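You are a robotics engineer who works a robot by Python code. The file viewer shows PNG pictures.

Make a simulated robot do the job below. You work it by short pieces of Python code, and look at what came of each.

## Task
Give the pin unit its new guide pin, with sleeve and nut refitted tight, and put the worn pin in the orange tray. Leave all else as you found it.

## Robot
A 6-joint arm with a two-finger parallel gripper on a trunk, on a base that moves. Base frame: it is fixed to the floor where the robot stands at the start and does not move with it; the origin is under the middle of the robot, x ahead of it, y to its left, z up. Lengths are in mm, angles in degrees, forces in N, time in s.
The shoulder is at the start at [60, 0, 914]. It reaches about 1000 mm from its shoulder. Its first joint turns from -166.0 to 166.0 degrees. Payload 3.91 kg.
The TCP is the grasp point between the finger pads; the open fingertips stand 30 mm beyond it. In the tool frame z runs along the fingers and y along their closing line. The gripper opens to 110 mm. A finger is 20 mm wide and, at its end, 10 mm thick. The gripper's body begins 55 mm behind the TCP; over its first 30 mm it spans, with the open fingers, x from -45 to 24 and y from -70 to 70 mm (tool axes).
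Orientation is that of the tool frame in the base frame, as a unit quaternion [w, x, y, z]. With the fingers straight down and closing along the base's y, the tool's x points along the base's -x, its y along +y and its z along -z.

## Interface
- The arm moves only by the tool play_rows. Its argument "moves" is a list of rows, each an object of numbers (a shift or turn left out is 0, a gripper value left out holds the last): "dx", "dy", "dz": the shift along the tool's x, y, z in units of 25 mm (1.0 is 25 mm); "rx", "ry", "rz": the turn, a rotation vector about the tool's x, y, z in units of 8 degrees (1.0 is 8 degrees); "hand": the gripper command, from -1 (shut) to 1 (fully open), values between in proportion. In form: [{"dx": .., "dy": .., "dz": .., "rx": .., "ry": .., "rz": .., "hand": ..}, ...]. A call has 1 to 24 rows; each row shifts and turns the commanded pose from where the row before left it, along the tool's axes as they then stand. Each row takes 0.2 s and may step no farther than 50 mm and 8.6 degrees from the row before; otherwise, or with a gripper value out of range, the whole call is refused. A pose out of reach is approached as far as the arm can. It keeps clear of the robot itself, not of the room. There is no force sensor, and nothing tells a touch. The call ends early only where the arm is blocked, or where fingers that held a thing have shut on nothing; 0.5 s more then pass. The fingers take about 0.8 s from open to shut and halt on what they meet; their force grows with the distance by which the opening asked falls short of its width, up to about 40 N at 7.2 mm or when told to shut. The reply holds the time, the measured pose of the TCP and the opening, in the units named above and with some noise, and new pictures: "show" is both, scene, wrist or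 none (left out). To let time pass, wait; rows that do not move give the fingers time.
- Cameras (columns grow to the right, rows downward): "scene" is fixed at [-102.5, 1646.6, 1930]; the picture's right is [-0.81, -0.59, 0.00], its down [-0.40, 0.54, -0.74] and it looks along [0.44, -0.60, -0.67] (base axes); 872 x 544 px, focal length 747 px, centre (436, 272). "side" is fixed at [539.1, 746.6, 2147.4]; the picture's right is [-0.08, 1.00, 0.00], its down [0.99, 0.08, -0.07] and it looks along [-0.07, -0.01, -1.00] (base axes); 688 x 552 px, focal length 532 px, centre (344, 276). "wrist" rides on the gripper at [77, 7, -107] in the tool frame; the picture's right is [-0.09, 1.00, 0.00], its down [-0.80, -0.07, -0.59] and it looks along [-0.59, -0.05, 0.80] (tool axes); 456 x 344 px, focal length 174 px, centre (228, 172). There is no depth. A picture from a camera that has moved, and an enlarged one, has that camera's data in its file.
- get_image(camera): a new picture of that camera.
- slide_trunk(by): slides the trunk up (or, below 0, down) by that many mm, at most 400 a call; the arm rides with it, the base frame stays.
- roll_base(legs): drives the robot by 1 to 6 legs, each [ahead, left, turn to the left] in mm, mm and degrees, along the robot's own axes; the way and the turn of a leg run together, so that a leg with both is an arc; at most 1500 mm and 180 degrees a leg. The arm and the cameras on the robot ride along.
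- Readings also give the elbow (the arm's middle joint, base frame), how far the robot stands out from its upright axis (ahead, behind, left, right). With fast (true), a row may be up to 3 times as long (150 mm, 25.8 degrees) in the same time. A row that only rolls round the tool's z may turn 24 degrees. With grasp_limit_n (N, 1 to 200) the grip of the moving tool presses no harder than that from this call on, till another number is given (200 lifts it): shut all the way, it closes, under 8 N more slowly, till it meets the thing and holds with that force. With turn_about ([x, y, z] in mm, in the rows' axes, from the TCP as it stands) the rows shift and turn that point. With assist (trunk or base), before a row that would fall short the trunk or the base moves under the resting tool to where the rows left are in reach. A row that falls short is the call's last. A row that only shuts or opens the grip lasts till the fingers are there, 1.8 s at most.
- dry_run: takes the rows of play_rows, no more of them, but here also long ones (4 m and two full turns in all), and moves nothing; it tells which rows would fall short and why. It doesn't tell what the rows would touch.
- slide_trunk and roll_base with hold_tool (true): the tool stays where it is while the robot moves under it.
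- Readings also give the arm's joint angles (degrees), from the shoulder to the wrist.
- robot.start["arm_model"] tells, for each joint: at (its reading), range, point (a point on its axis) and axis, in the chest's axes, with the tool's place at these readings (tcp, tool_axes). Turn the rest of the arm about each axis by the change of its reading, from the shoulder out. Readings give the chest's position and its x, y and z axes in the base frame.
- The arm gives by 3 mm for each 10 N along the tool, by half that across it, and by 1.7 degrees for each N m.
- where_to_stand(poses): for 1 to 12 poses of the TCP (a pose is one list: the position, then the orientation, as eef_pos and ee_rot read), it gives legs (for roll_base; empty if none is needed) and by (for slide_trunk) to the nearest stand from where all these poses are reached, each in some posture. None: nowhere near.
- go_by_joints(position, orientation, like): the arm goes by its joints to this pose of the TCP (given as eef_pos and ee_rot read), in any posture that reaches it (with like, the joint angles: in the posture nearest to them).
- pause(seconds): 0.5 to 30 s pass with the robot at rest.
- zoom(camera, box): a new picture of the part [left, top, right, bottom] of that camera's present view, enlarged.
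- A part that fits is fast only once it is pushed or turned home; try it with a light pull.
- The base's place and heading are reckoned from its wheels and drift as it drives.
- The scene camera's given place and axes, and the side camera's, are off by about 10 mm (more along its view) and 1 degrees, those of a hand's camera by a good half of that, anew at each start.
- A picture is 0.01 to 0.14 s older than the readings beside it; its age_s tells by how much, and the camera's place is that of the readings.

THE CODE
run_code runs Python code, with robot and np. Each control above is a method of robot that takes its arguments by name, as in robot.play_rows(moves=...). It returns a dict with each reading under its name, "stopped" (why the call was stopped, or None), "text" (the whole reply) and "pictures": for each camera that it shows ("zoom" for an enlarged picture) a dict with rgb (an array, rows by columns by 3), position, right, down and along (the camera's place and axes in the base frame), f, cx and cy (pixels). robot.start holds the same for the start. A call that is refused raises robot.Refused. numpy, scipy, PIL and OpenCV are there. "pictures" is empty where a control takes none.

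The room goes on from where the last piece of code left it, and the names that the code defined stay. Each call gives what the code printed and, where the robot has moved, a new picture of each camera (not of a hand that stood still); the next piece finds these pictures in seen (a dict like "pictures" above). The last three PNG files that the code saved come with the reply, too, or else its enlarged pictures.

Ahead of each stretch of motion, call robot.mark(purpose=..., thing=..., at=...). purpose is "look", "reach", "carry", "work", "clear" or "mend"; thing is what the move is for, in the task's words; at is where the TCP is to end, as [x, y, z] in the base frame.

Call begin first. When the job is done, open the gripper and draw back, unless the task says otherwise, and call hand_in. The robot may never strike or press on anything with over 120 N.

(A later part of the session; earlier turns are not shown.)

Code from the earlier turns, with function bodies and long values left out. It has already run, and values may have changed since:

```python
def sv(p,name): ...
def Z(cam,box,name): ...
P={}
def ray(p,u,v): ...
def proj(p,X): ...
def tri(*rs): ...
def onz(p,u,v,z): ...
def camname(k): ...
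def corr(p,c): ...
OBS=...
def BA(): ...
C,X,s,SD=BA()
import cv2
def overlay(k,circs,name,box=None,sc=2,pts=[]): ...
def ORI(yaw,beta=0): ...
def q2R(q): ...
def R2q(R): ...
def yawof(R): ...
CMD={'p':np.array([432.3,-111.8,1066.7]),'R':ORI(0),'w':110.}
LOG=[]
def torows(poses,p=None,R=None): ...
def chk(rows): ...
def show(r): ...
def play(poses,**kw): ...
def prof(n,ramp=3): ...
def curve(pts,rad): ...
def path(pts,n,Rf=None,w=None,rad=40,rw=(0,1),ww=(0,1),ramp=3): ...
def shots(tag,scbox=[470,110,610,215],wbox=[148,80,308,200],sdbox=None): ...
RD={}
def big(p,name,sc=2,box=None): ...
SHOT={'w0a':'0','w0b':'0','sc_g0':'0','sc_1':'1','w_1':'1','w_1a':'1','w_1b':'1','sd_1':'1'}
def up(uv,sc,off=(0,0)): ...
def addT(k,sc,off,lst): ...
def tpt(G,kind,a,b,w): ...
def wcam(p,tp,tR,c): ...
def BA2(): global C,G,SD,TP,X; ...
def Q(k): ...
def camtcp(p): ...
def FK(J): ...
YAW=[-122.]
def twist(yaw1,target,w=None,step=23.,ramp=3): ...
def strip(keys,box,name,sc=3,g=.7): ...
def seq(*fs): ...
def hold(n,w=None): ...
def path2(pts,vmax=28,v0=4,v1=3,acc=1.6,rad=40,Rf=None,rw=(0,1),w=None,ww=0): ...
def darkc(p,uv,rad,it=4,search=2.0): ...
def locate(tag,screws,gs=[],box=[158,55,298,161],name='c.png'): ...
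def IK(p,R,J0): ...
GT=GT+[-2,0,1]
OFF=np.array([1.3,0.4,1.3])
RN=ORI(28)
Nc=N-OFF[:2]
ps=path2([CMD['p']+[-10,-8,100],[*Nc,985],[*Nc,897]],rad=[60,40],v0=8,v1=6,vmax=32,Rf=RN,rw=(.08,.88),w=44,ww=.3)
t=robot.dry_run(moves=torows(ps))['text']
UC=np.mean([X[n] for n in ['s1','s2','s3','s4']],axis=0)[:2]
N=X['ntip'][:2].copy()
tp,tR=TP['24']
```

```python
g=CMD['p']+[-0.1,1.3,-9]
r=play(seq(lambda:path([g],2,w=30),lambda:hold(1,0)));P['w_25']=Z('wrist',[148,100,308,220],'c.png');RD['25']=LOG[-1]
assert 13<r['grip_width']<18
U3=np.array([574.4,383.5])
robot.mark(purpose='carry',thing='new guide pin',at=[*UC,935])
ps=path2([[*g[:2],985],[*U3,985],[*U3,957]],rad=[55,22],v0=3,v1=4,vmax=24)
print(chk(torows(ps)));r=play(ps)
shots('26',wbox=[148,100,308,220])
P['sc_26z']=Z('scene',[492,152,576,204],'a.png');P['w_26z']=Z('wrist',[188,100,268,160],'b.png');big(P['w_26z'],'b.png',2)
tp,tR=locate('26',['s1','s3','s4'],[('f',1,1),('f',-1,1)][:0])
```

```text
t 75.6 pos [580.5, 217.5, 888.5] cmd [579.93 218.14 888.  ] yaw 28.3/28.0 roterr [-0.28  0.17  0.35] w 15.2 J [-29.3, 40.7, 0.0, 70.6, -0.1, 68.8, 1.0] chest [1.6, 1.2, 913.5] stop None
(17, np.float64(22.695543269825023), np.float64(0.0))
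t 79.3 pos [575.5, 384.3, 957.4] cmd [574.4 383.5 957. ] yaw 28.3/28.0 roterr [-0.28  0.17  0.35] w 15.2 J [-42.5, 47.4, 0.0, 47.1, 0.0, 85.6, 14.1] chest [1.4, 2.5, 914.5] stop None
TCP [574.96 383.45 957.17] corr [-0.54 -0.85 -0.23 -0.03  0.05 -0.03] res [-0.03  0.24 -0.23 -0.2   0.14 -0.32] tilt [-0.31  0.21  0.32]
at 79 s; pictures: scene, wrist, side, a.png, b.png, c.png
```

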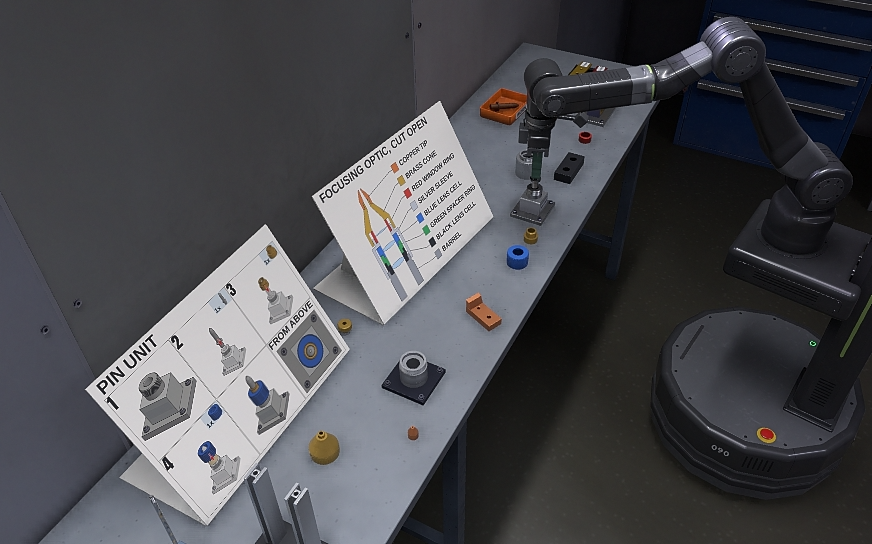

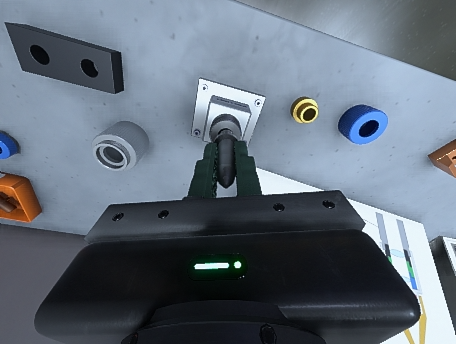

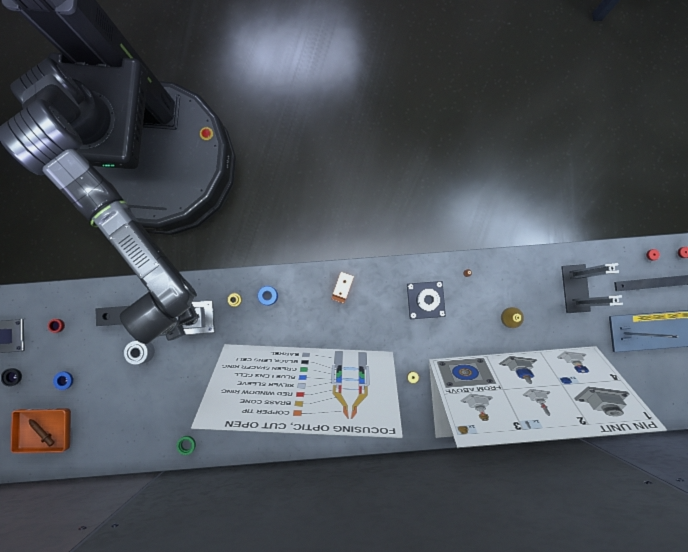

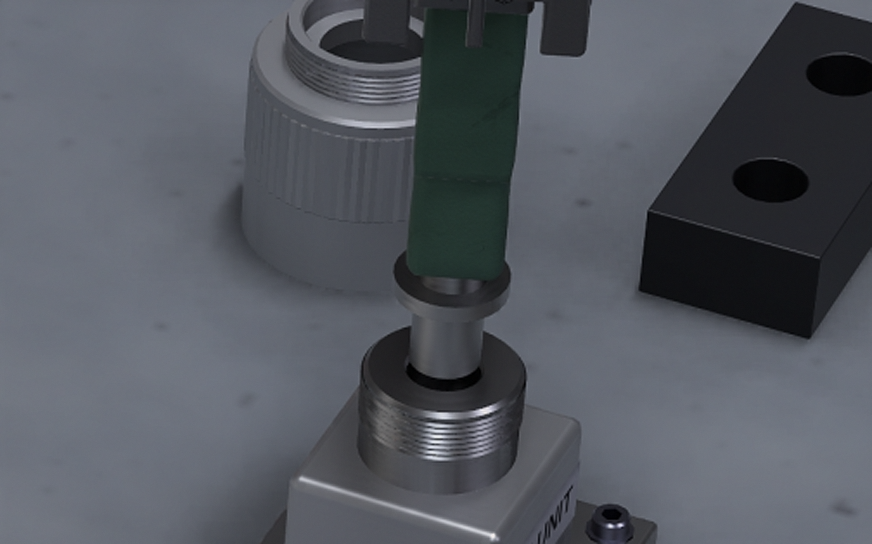

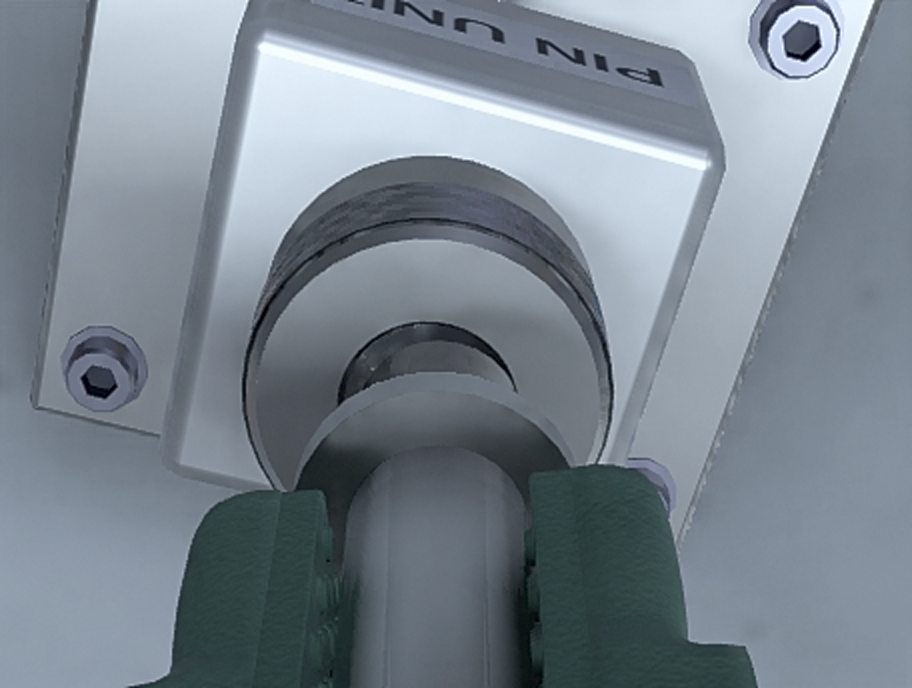

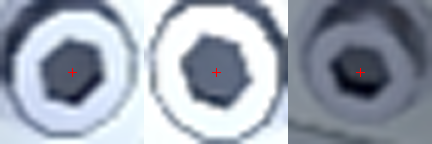

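```python
SHOT['w_26z']='26'
from scipy.ndimage import map_coordinates
from scipy.optimize import minimize
def edgescore(q,gm,c,d,a0,a1):
    a=np.radians(np.linspace(a0,a1,60));e=np.c_[np.cos(a),np.sin(a),0*a]
    uv=proj(q,c+d/2*e);n=proj(q,c+(d/2+.5)*e)-uv
    t=np.gradient(uv,axis=0);n=np.c_[t[:,1],-t[:,0]];n/=np.linalg.norm(n,axis=1)[:,None]
    gx=np.array([map_coordinates(g,[uv[:,1]-.5,uv[:,0]-.5],order=1) for g in gm[0]]);gy=np.array([map_coordinates(g,[uv[:,1]-.5,uv[:,0]-.5],order=1) for g in gm[1]])
    return np.mean(np.sqrt(np.linalg.norm(gx*n[:,0]+gy*n[:,1],axis=0)))
def grads(p,s=1.2):
    g=[cv2.GaussianBlur(np.log(p['rgb'][...,i].astype(float)+15),(0,0),s) for i in range(3)]
    return [np.gradient(x,axis=1) for x in g],[np.gradient(x,axis=0) for x in g]
def fitc(c0,items,rng=1.5):
    D=[(Q(k),grads(P[k]),dz,d,a0,a1) for k,dz,d,a0,a1 in items]
    f=lambda c:-sum(edgescore(q,gm,c+[0,0,dz],d,a0,a1) for q,gm,dz,d,a0,a1 in D)
    gr=np.linspace(-rng,rng,7);best=min((np.array(c0)+[a,b,c] for a in gr for b in gr for c in gr),key=f)
    return minimize(f,best,method='Nelder-Mead',options={'initial_simplex':best+np.r_[np.zeros((1,3)),np.eye(3)*.3]}).x
cb=fitc([*UC,889.1],[('w_26z',0,34,120,300),('w_26z',0,17.7,130,270),('sc_26z',0,34,20,220)])
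cc=fitc([575,383.4,915.7],[('w_26z',0,26,140,280),('sc_26z',0,26,10,230),('sc_26z',-4,26,35,205)])
cs_=fitc([575,383.4,893.7],[('w_26z',0,16,140,275),('sc_26z',0,16,50,190)])
print(cb,cc,cs_,cc-cb,cs_-cb)
L=[(*cb,34),(*cb,17.7),(*cc,26),(*cs_,16)]
overlay('w_26z',L,'a.png',[110,100,330,260],4);overlay('sc_26z',L,'b.png',[350,240,540,420],5)
```

```text
[576.08 382.67 889.28] [575.51 383.72 915.71] [575.51 383.57 892.46] [-0.58  1.05 26.43] [-0.57  0.91  3.18]
at 79 s; pictures: a.png, b.png
```

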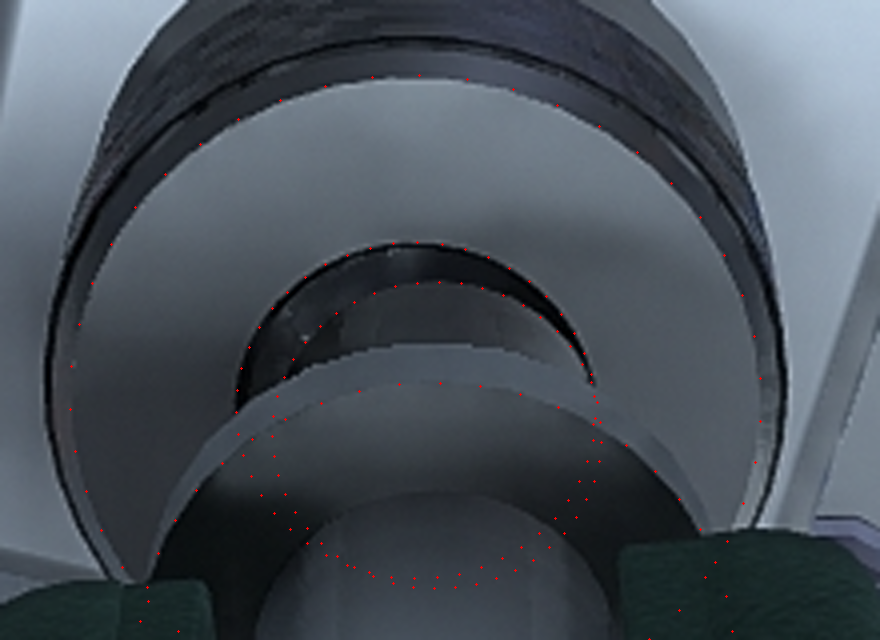

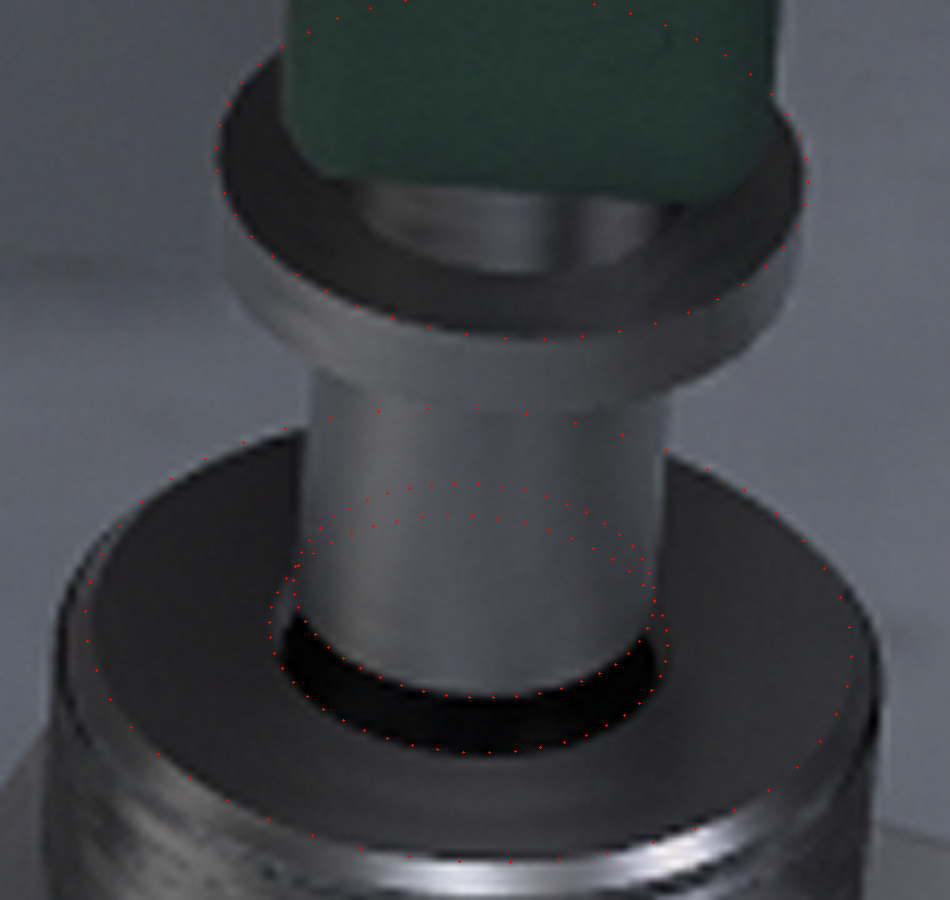

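```python
def pinoff(tag,zg):
    RD[tag]=LOG[-1]
    P['sc_%sz'%tag]=robot.zoom(camera='scene',box=[492,152,576,204])['pictures']['zoom'];P['w_%sz'%tag]=robot.zoom(camera='wrist',box=[188,100,268,160])['pictures']['zoom']
    tp,tR=locate(tag,['s1','s3','s4']);w,s='w_%sz'%tag,'sc_%sz'%tag;SHOT[w]=tag
    c=fitc([*(tp[:2]+[.55,.25]),tp[2]-41.5 if zg is None else zg],[(w,0,26,140,280),(s,0,26,10,230),(s,-4,26,35,205)])
    print('collar',c,'vs bore',c-cb)
    L=[(*cb,34),(*c,26)];overlay(w,L,'a.png',[110,100,330,260],4);overlay(s,L,'b.png',[350,240,540,450],4);return c
robot.mark(purpose='work',thing='new guide pin',at=[*UC,934.5])
r=play(path([CMD['p']+[0.6,-1.0,-2]],2))
c=pinoff('27',None)
```

```text
t 80.1 pos [575.9, 382.0, 956.8] cmd [575.  382.5 955. ] yaw 28.3/28.0 roterr [-0.28  0.17  0.35] w 15.2 J [-42.3, 47.4, 0.0, 47.3, 0.0, 85.5, 14.0] chest [1.3, 2.5, 914.5] stop None
TCP [575.42 381.86 956.6 ] corr [-0.48 -0.14 -0.2  -0.    0.04 -0.02] res [ 0.01  0.2  -0.2  -0.13  0.24 -0.27] tilt [-0.28  0.21  0.34]
collar [575.89 382.19 914.66] vs bore [-0.2  -0.48 25.38]
at 80 s; pictures: scene, wrist, side, c.png, a.png, b.png
```

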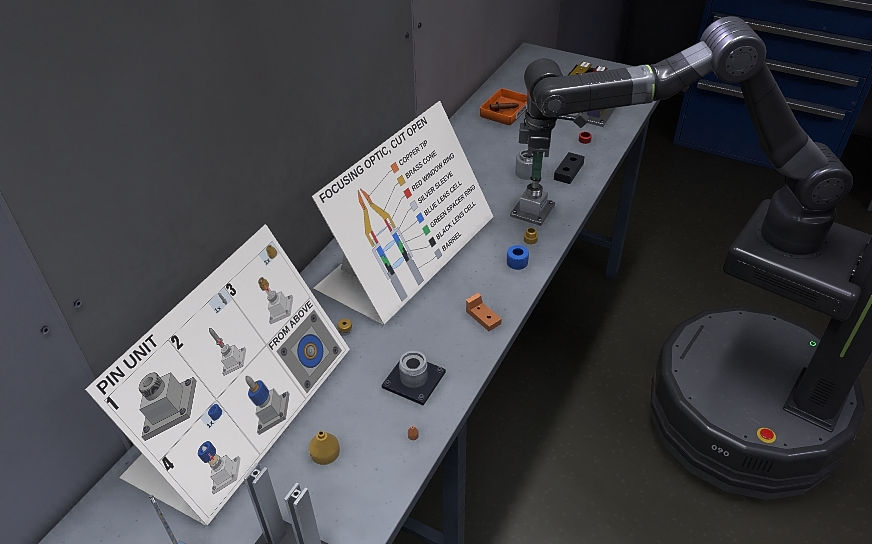

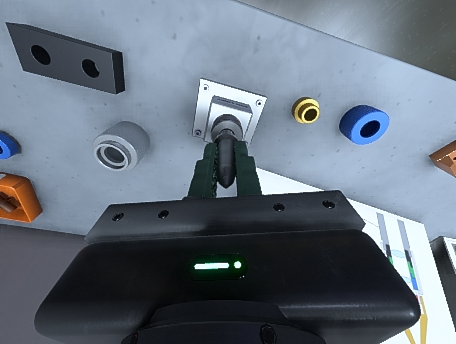

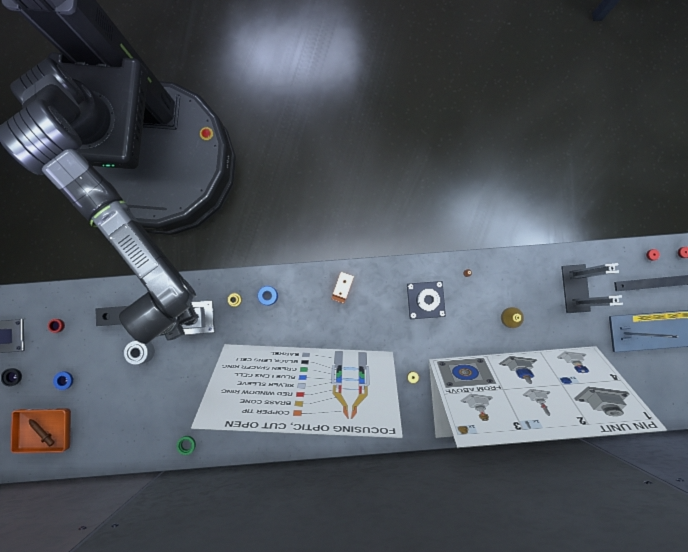

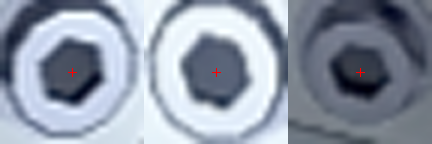

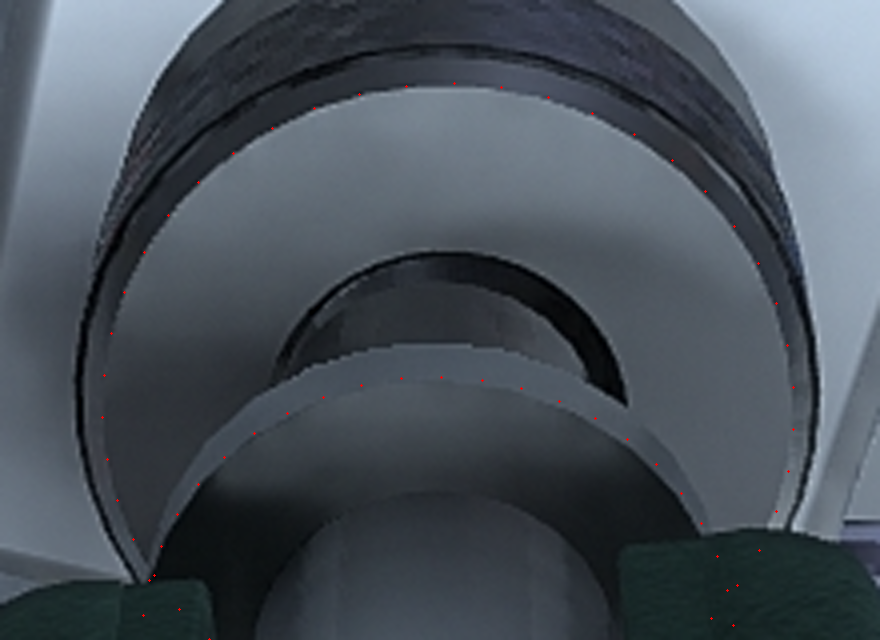

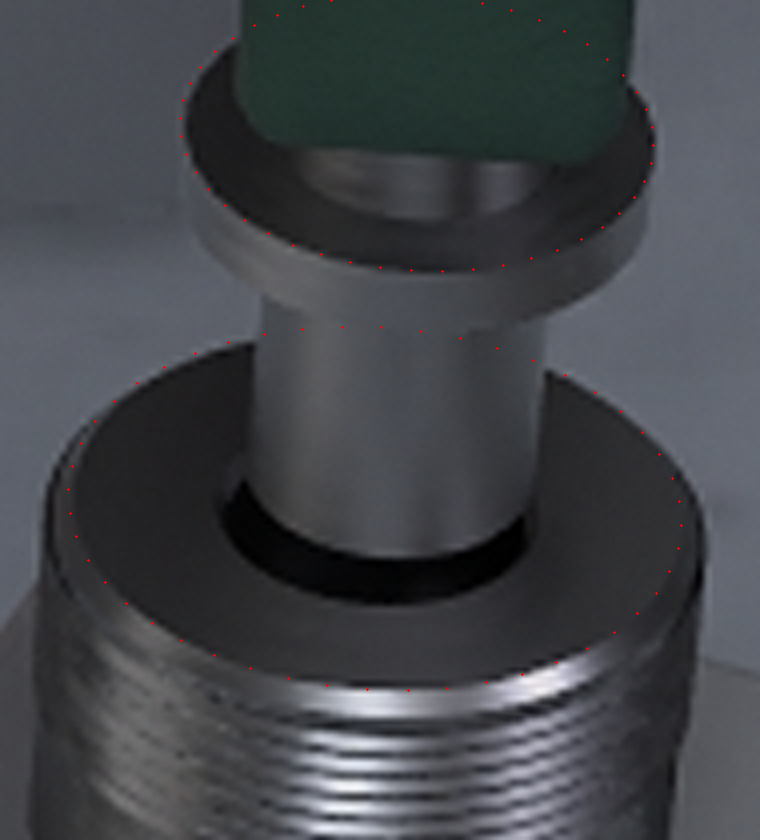

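```python
r=play(path([CMD['p']+[0.15,0.3,-1],CMD['p']+[0.15,0.3,-8]],4,rad=1,ramp=2))
c=pinoff('28',None)
if c[2]<909:
    r=play(path2([[*CMD['p'][:2],930.5]],v0=3,v1=1.5,vmax=4))
    c=pinoff('29',None)
```

```text
t 81.0 pos [575.9, 382.4, 947.4] cmd [575.15 382.8  947.  ] yaw 28.3/28.0 roterr [-0.28  0.17  0.35] w 15.2 J [-42.4, 47.7, 0.0, 48.0, 0.0, 84.4, 14.0] chest [1.4, 2.5, 914.5] stop None
TCP [575.61 382.54 947.85] corr [-0.29  0.14  0.45  0.02  0.02 -0.01] res [ 0.43  0.26 -0.38 -0.36  0.08  0.14] tilt [-0.26  0.19  0.34]
collar [575.96 382.78 906.65] vs bore [-0.12  0.12 17.38]
t 82.4 pos [574.3, 383.8, 934.8] cmd [575.15 382.8  930.5 ] yaw 28.4/28.0 roterr [-0.03  0.11  0.38] w 15.2 J [-42.4, 48.1, 0.0, 49.6, 0.0, 82.2, 14.0] chest [1.2, 2.3, 914.6] stop None
TCP [575.29 382.39 934.95] corr [ 0.99 -1.41  0.15 -0.04 -0.03 -0.02] res [-0.1   0.4  -0.22 -0.21  0.02 -0.04] tilt [-0.06  0.08  0.35]
collar [575.89 382.85 893.3 ] vs bore [-0.19  0.18  4.03]
at 82 s; pictures: scene, wrist, side, c.png, a.png, b.png
```

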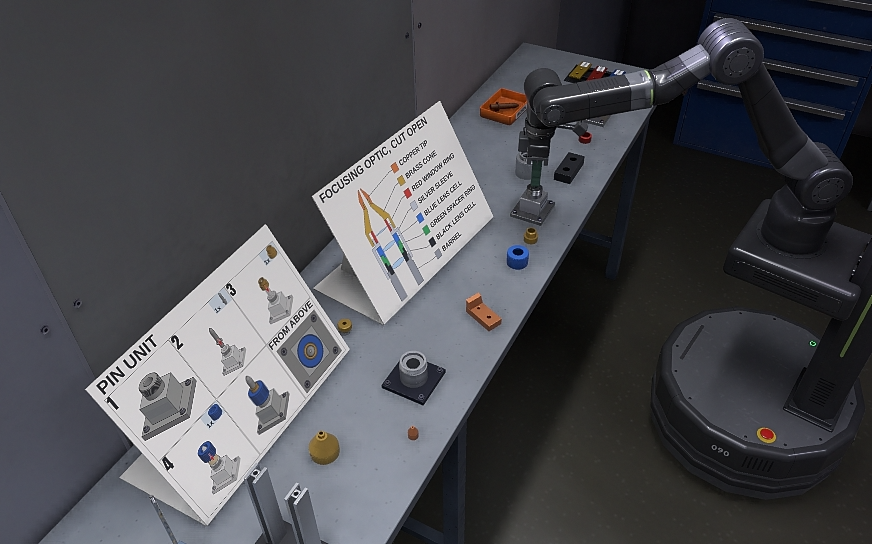

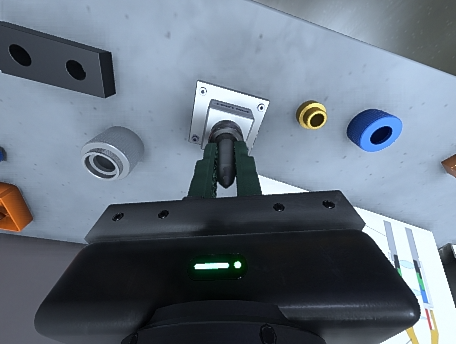

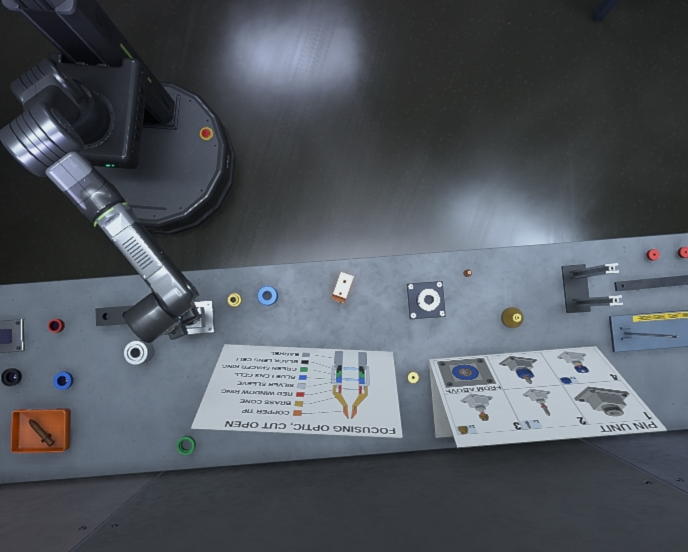

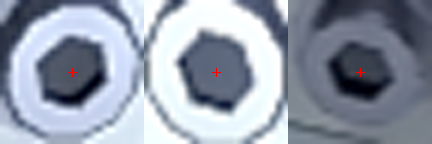

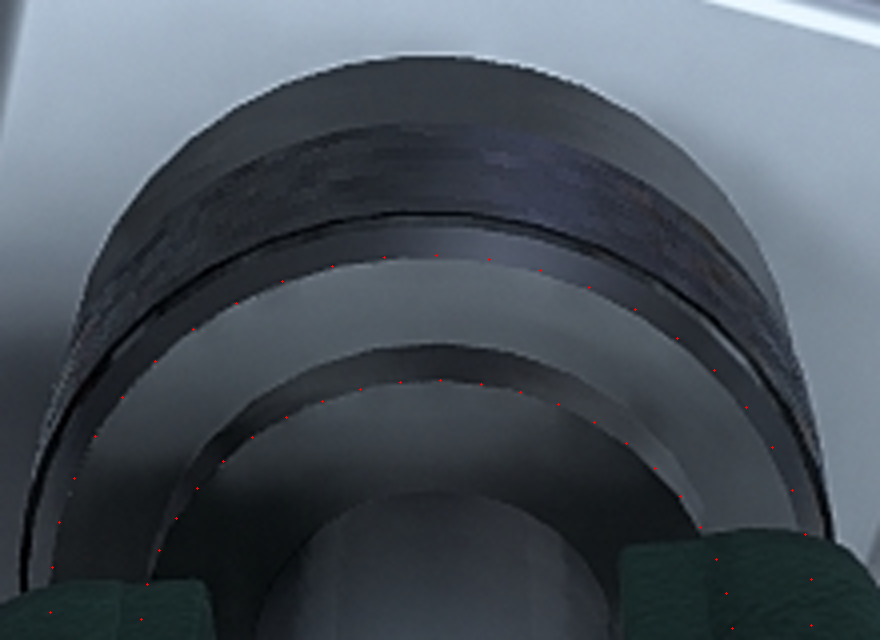

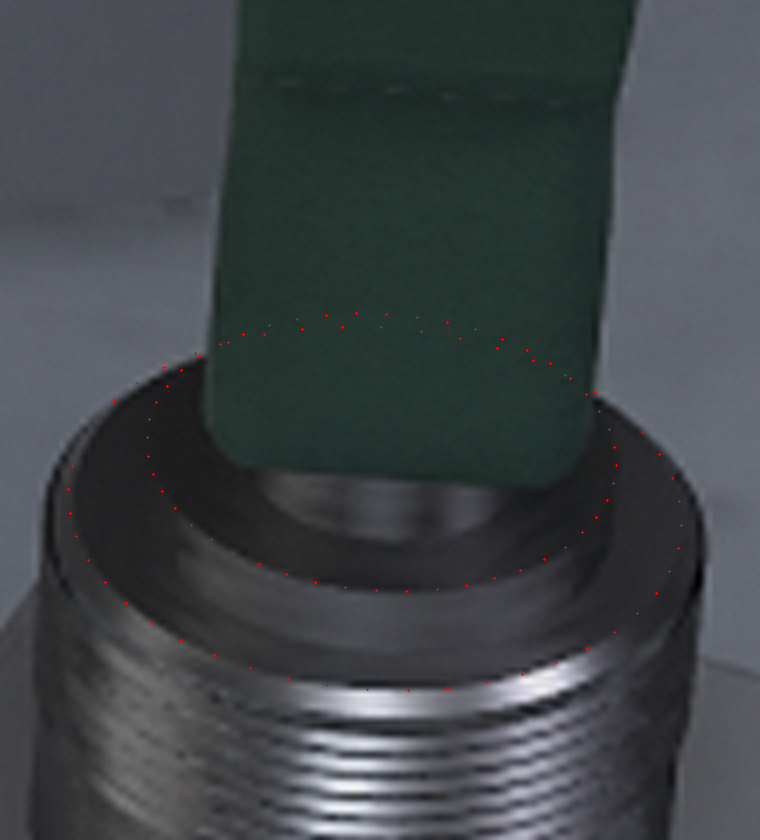

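```python
P['sc_p']=robot.zoom(camera='scene',box=[475,215,571,275])['pictures']['zoom'];P['sd_p']=robot.zoom(camera='side',box=[210,265,290,329])['pictures']['zoom']
cS=fitc([524.2,476.6,834.2],[('sd_p',0,32,0,360),('sc_p',0,32,0,240),('sc_p',-14,32,40,200),('sd_p',14,17,0,360)])
cN=fitc([506.8,560.3,851.3],[('sd_p',0,24.5,0,360),('sc_p',0,24.5,0,360)])
print(cS,cN);overlay('sc_p',[(*cS,32),(*cN,24.5)],'c.png',[250,80,650,520],2)
robot.mark(purpose='clear',thing='new guide pin',at=[*UC,1000])
r=play(seq(lambda:path([[*CMD['p'][:2],933.5]],1),lambda:hold(1,48)))
Sc=cS[:2]-[1.6,-1.0]
ps=path2([[*CMD['p'][:2],1010],[*Sc,1003],[*Sc,856]],rad=[22,55],v0=8,v1=5,vmax=26,acc=1.7,Rf=lambda t:ORI(28+47*t),rw=(.1,.85))
print(chk(torows(ps)));t=robot.dry_run(moves=torows(ps))['text'];print(t);assert 'every row' in t
robot.mark(purpose='reach',thing='sleeve',at=[*cS[:2],852])
r=play(ps);YAW[0]=75.
shots('30',scbox=[460,145,620,295],wbox=[148,100,308,220])
tp,tR=locate('30',['s1','s2'],[('ga',-1,1),('gb',-1,1)],box=[60,40,260,190],name='a.png');print(cS-tp,tR.inv().apply(cS-tp))
overlay('w_30',[(*cS,32),(*(cS+[0,0,14]),17)],'b.png',[130,60,330,260],4)
```

```text
[523.9  477.01 833.76] [507.31 559.75 850.96]
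t 83.3 pos [575.6, 380.7, 935.1] cmd [575.15 382.8  933.5 ] yaw 28.2/28.0 roterr [-0.06  0.22  0.24] w 48.4 J [-42.3, 48.0, 0.0, 49.7, 0.0, 82.3, 13.9] chest [1.3, 2.4, 914.4] stop None
(15, np.float64(25.943264277553812), np.float64(6.71432))
every row is in reach
t 86.7 pos [522.9, 476.5, 856.4] cmd [522.3  478.01 856.  ] yaw 75.0/75.0 roterr [-0.37  0.29  0.05] w 48.4 J [-51.5, 55.1, 0.0, 49.2, -0.1, 75.9, -23.5] chest [1.2, 2.8, 914.5] stop None
TCP [522.73 476.57 856.52] corr [-0.17  0.07  0.12  0.02 -0.   -0.02] res [ 0.11  0.32 -0.12 -0.27 -0.35 -0.21  0.07  0.3 ] tilt [-0.35  0.29  0.03]
[  1.16   0.44 -22.76] [-0.89 -1.09 22.75]
at 87 s; pictures: scene, wrist, side, c.png, a.png, b.png
```

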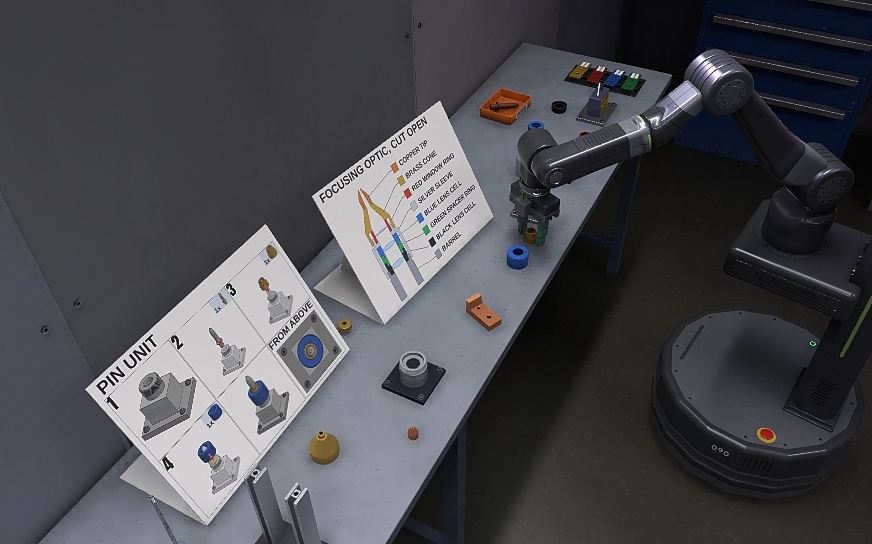

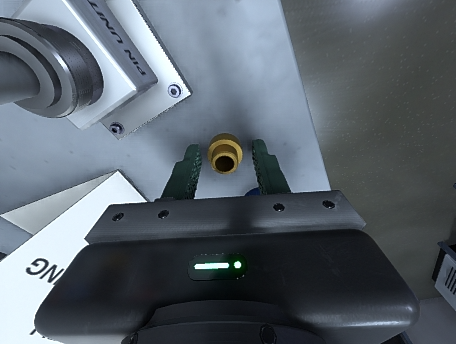

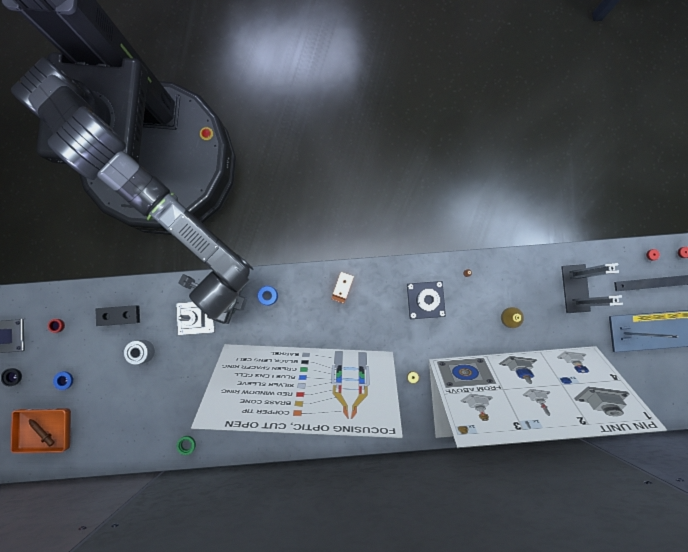

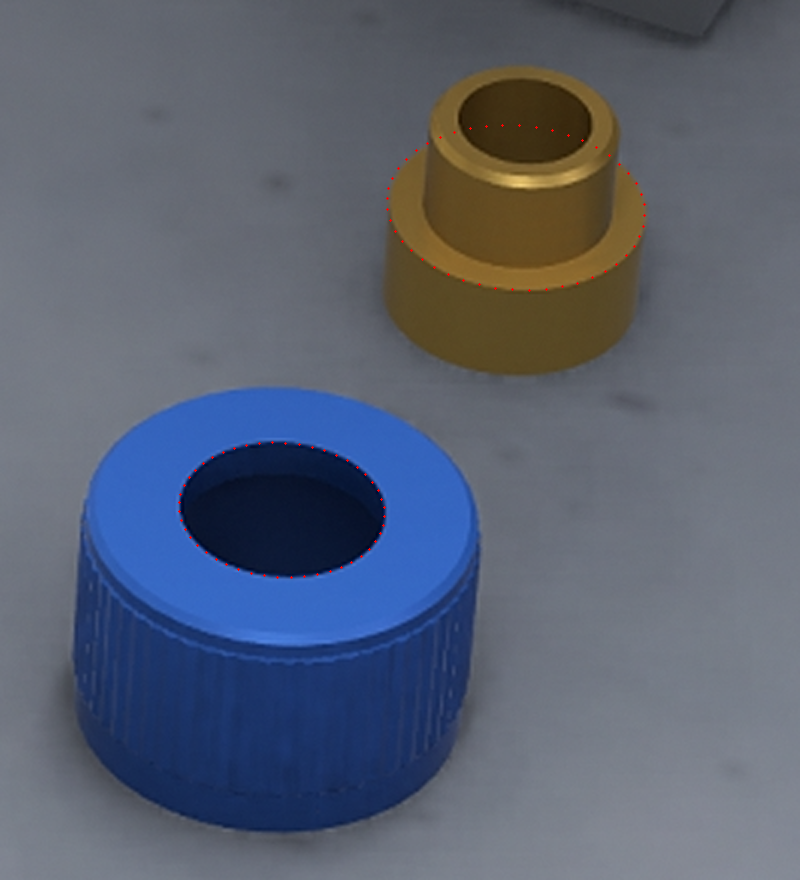

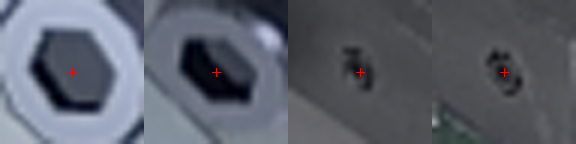

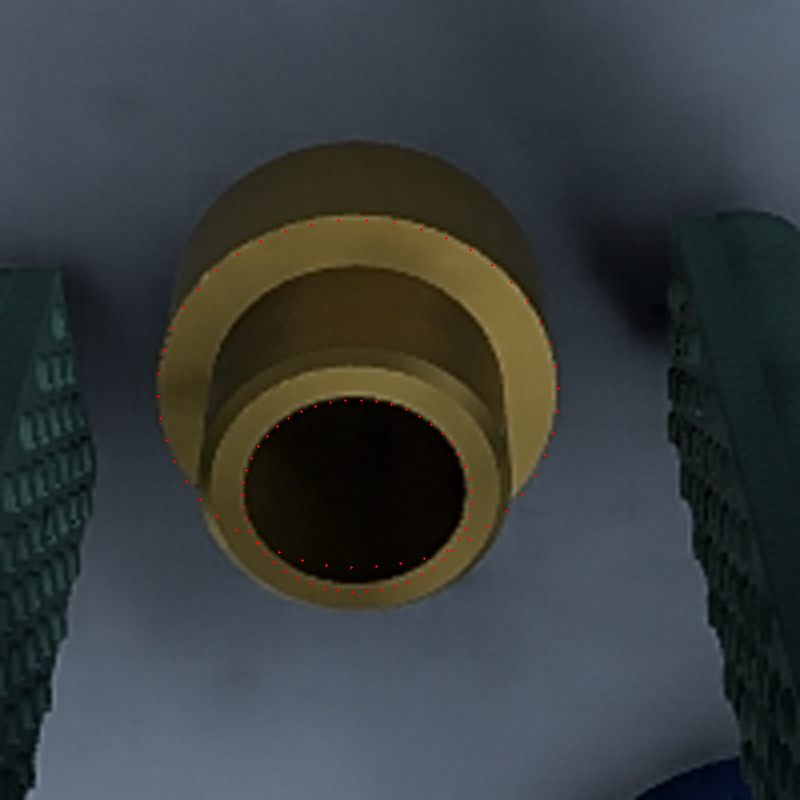

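```python
g=CMD['p']+[1.1,0.3,-4.3]
r=play(seq(lambda:path([g],2,w=40),lambda:hold(1,0)));assert 28<r['grip_width']<33
robot.mark(purpose='carry',thing='sleeve',at=[*UC,926])
U4=np.array([575.1,382.6])
ps=path2([[*g[:2],1008],[*U4,1014],[*U4,983]],rad=[55,20],v0=6,v1=4,vmax=24,acc=1.7,Rf=lambda t:ORI(75+43*t),rw=(.2,.92))
print(chk(torows(ps)));t=robot.dry_run(moves=torows(ps))['text'];print(t);assert 'every row' in t and chk(torows(ps))[2]<8.6
r=play(ps);YAW[0]=118.
def sleeveoff(tag,zg=None,scr=['s2','s3','s4']):
    shots(tag,wbox=[148,100,308,220]);tp,tR=locate(tag,scr,[('ga',-1,1),('ga',-1,-1),('gb',-1,1),('gb',-1,-1)])
    w,s='w_'+tag,'sc_'+tag
    c=fitc([*tp[:2],tp[2]-18.7 if zg is None else zg],[(w,0,32,235,360),(w,-14,32,250,345),(s,0,32,60,175),(s,-14,32,60,175)])
    print('sleeve shoulder',c,c-cb);L=[(*c,32),(*(c-[0,0,14]),32)]
    overlay(w,L,'b.png',[130,40,330,280],3);overlay(s,L,'a.png',[320,180,520,470],3);return c
c=sleeveoff('31')
```

```text
t 87.9 pos [523.7, 477.7, 853.3] cmd [523.4  478.31 851.7 ] yaw 75.0/75.0 roterr [-0.11 -0.23 -0.02] w 30.4 J [-51.5, 55.4, 0.0, 49.4, -0.2, 75.1, -23.5] chest [1.2, 2.8, 914.5] stop None
(16, np.float64(22.1345), np.float64(7.16664))
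every row is in reach
t 91.5 pos [575.5, 382.2, 985.5] cmd [575.1 382.6 983. ] yaw 118.2/118.0 roterr [-0.18  0.37  0.25] w 30.4 J [-42.3, 46.5, 0.0, 44.1, 0.1, 89.5, -75.9] chest [1.3, 2.4, 914.5] stop None
TCP [576.   381.37 984.7 ] corr [ 0.5  -0.83 -0.8  -0.07 -0.17 -0.03] res [-0.31 -0.08  0.05 -0.2   0.04 -0.09 -0.41 -0.28  0.25  0.23 -0.21 -0.32
  0.25  0.06] tilt [-0.25  0.2   0.22]
sleeve shoulder [575.81 381.32 965.58] [-0.27 -1.35 76.3 ]
at 91 s; pictures: scene, wrist, side, c.png, b.png, a.png
```

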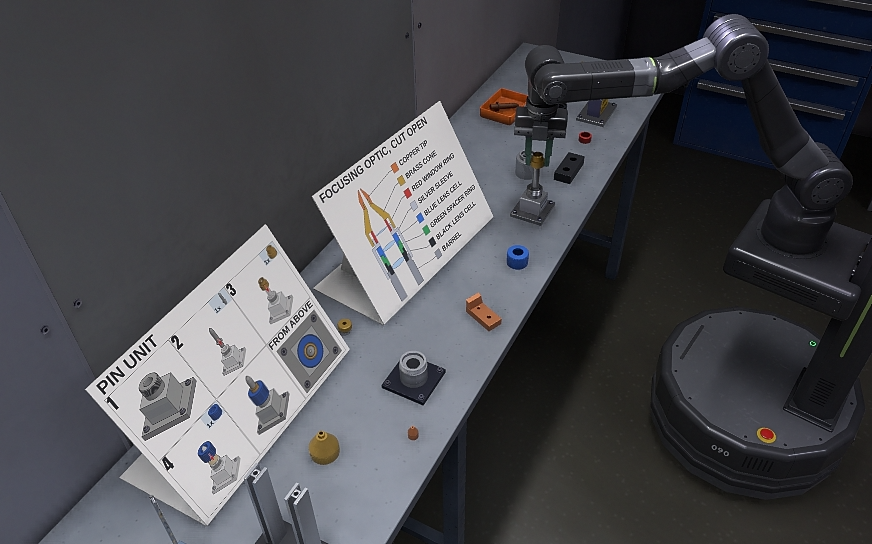

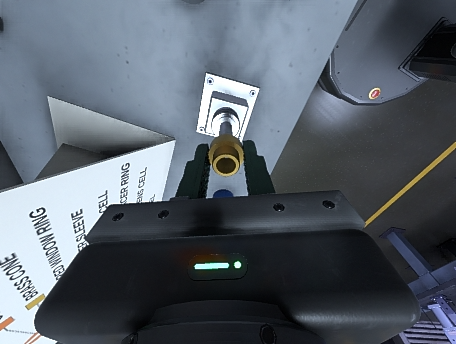

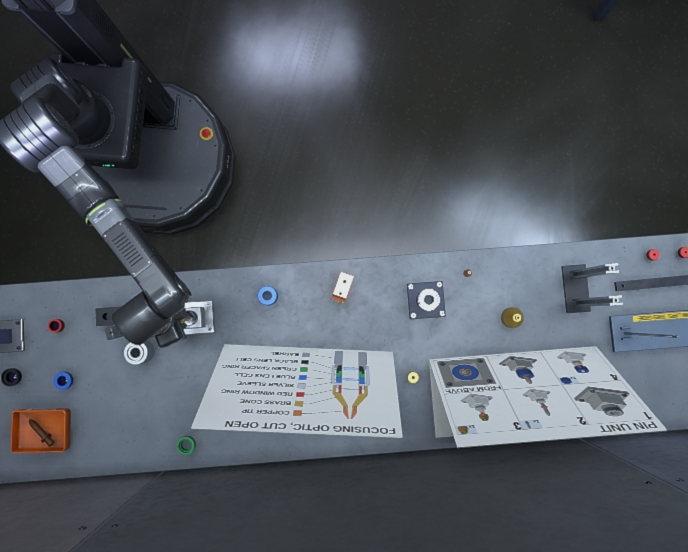

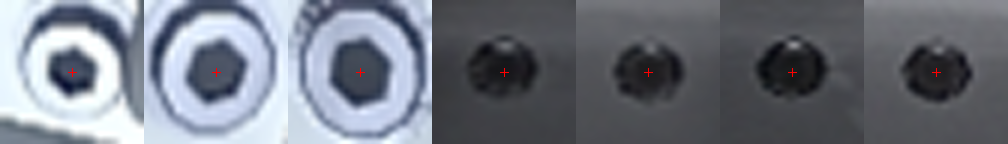

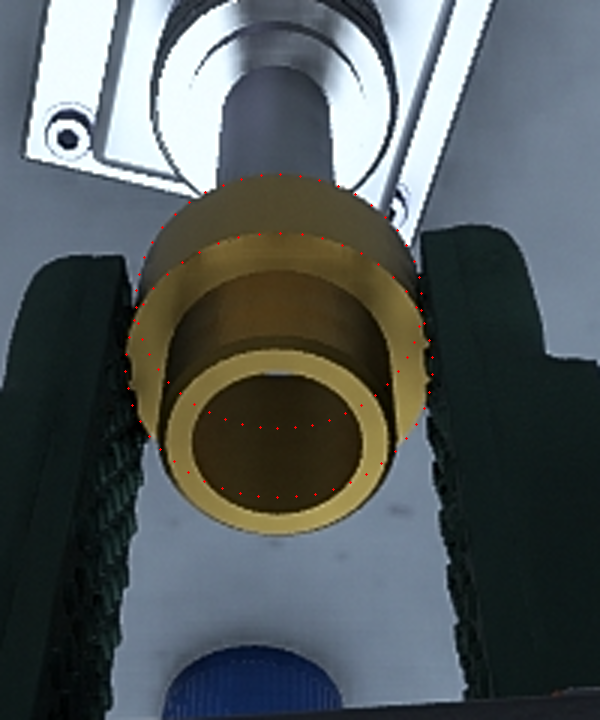

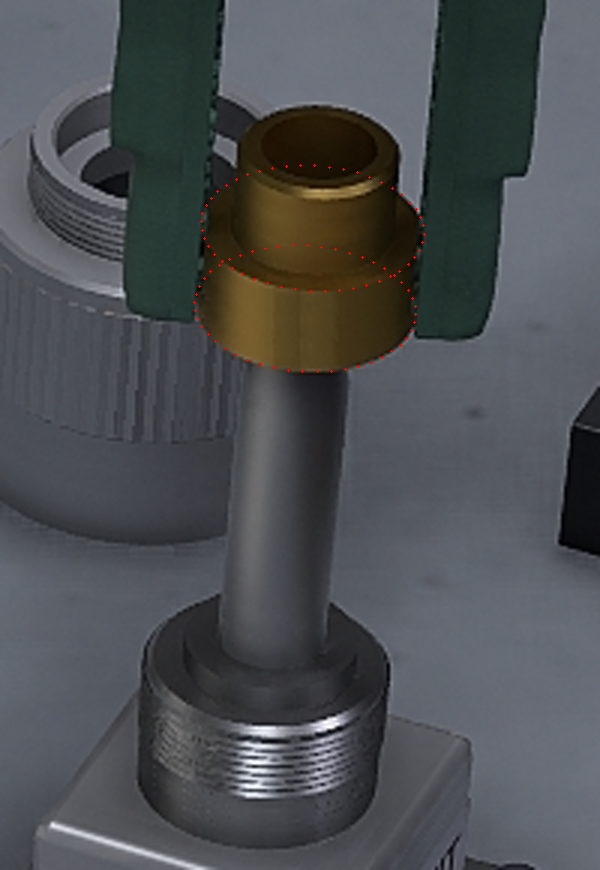

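```python
U4=U4+[0.2,1.1]
robot.mark(purpose='work',thing='sleeve',at=[*UC,926])
r=play(path2([[*U4,980],[*U4,958]],rad=2,v0=3,v1=5,vmax=6))
if abs(r['eef_pos'][2]-959.2)<2.2 and not r['stopped']:
    r=play(path2([[*U4,922.5]],v0=5,v1=2,vmax=8))
c=sleeveoff('32',scr=['s3','s4'])
```

```text
t 93.1 pos [576.4, 384.1, 959.8] cmd [575.3 383.7 958. ] yaw 118.2/118.0 roterr [-0.24  0.28  0.15] w 30.4 J [-42.4, 47.4, 0.0, 46.6, 0.1, 86.1, -75.7] chest [1.4, 2.5, 914.5] stop None
t 94.7 pos [575.1, 383.3, 925.7] cmd [575.3 383.7 922.5] yaw 118.2/118.0 roterr [-0.14  0.22  0.15] w 30.4 J [-42.4, 48.6, 0.0, 49.9, 0.0, 81.6, -75.7] chest [1.1, 2.2, 914.6] stop None
TCP [575.97 382.72 926.18] corr [ 0.87 -0.58  0.48  0.   -0.09 -0.04] res [ 0.24  0.44 -0.52 -0.54 -0.42 -0.15 -0.01  0.39 -0.16 -0.26  0.35  0.09] tilt [-0.13  0.13  0.12]
sleeve shoulder [575.85 382.65 907.13] [-0.23 -0.02 17.85]
at 95 s; pictures: scene, wrist, side, c.png, b.png, a.png
```

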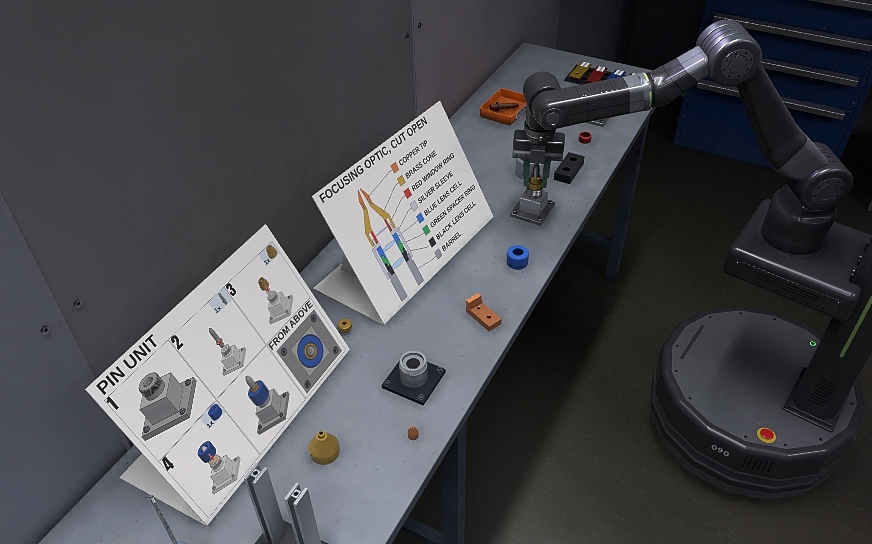

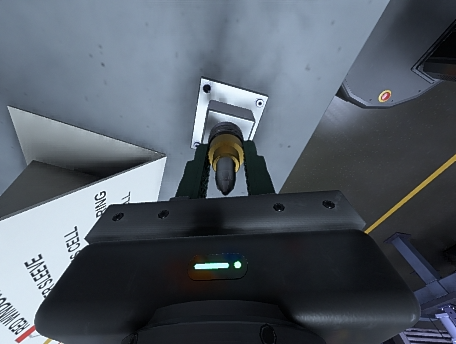

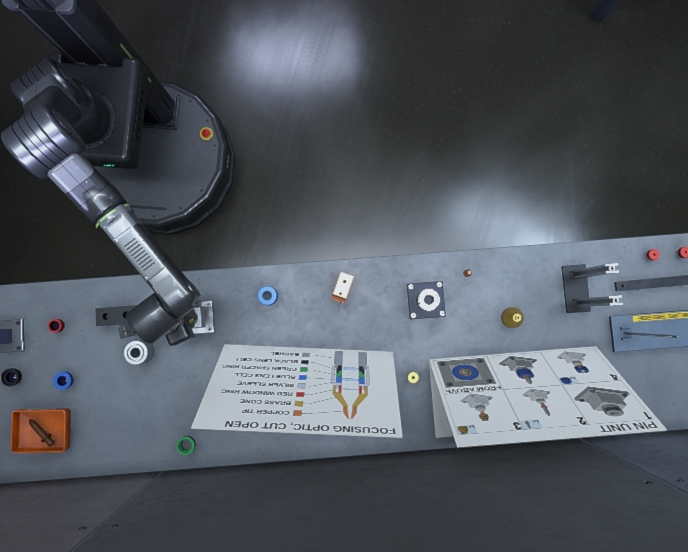

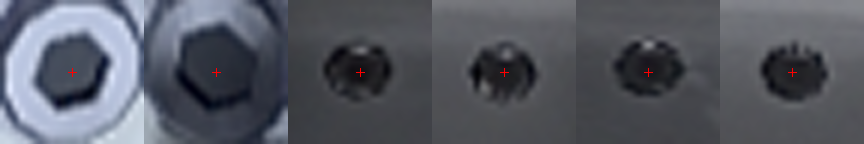

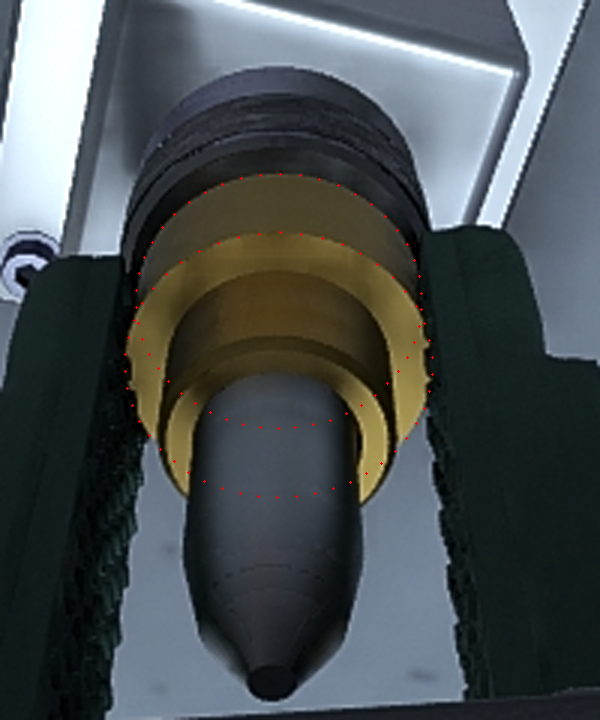

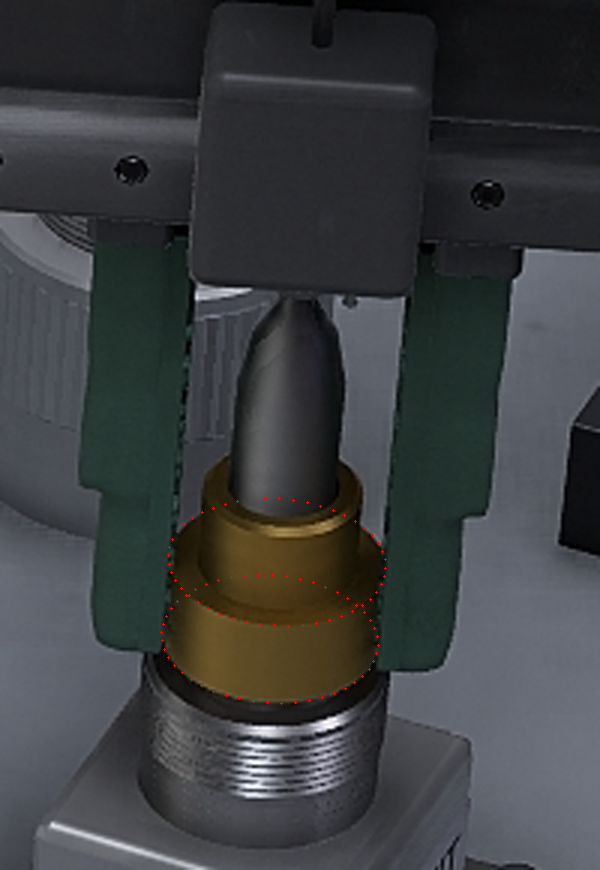

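```python
robot.mark(purpose='clear',thing='sleeve',at=[*UC,1000])
r=play(seq(lambda:path([[*U4,925]],1),lambda:hold(1,64)))
Nc=cN[:2]-[1.0,-1.2]
ps=path2([[*U4,1012],[*Nc,995],[*Nc,859]],rad=[22,75],v0=8,v1=5,vmax=28,acc=1.7,Rf=lambda t:ORI(118+90*t),rw=(.04,.95))
print(chk(torows(ps)));t=robot.dry_run(moves=torows(ps))['text'];print(t);assert 'every row' in t and chk(torows(ps))[2]<8.6
robot.mark(purpose='reach',thing='nut',at=[*cN[:2],854])
r=play(ps);YAW[0]=208.
shots('33',scbox=[460,175,600,280],wbox=[148,100,308,220])
tp,tR=locate('33',['s1','s2'],[('f',1,-1),('f',-1,-1)],box=[306,85,456,198],name='a.png');print(cN-tp,tR.inv().apply(cN-tp))
overlay('w_33',[(*cN,24.5),(*cN,45)],'b.png',[130,50,330,260],4)
```

```text
t 95.6 pos [573.9, 383.6, 927.2] cmd [575.3 383.7 925. ] yaw 118.2/118.0 roterr [-0.29  0.18  0.15] w 64.5 J [-42.4, 48.5, 0.0, 50.0, 0.0, 81.7, -75.7] chest [1.3, 2.4, 914.4] stop None
(18, np.float64(26.21422577890677), np.float64(7.5))
every row is in reach
t 99.6 pos [504.8, 562.4, 861.0] cmd [506.31 560.95 859.  ] yaw -151.7/-152.0 roterr [-0.28  0.17  0.35] w 64.5 J [-56.8, 62.9, 0.0, 32.8, 0.1, 84.5, -151.6] chest [1.1, 1.3, 913.6] stop None
TCP [505.95 561.66 861.83] corr [ 1.15 -0.74  0.83  0.23  0.02  0.02] res [-0.24 -0.37  0.12  0.09 -0.38  0.33  0.22  0.52] tilt [-0.05  0.18  0.38]
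[  1.35  -1.91 -10.87] [ 0.32  2.33 10.87]
at 100 s; pictures: scene, wrist, side, a.png, b.png
```

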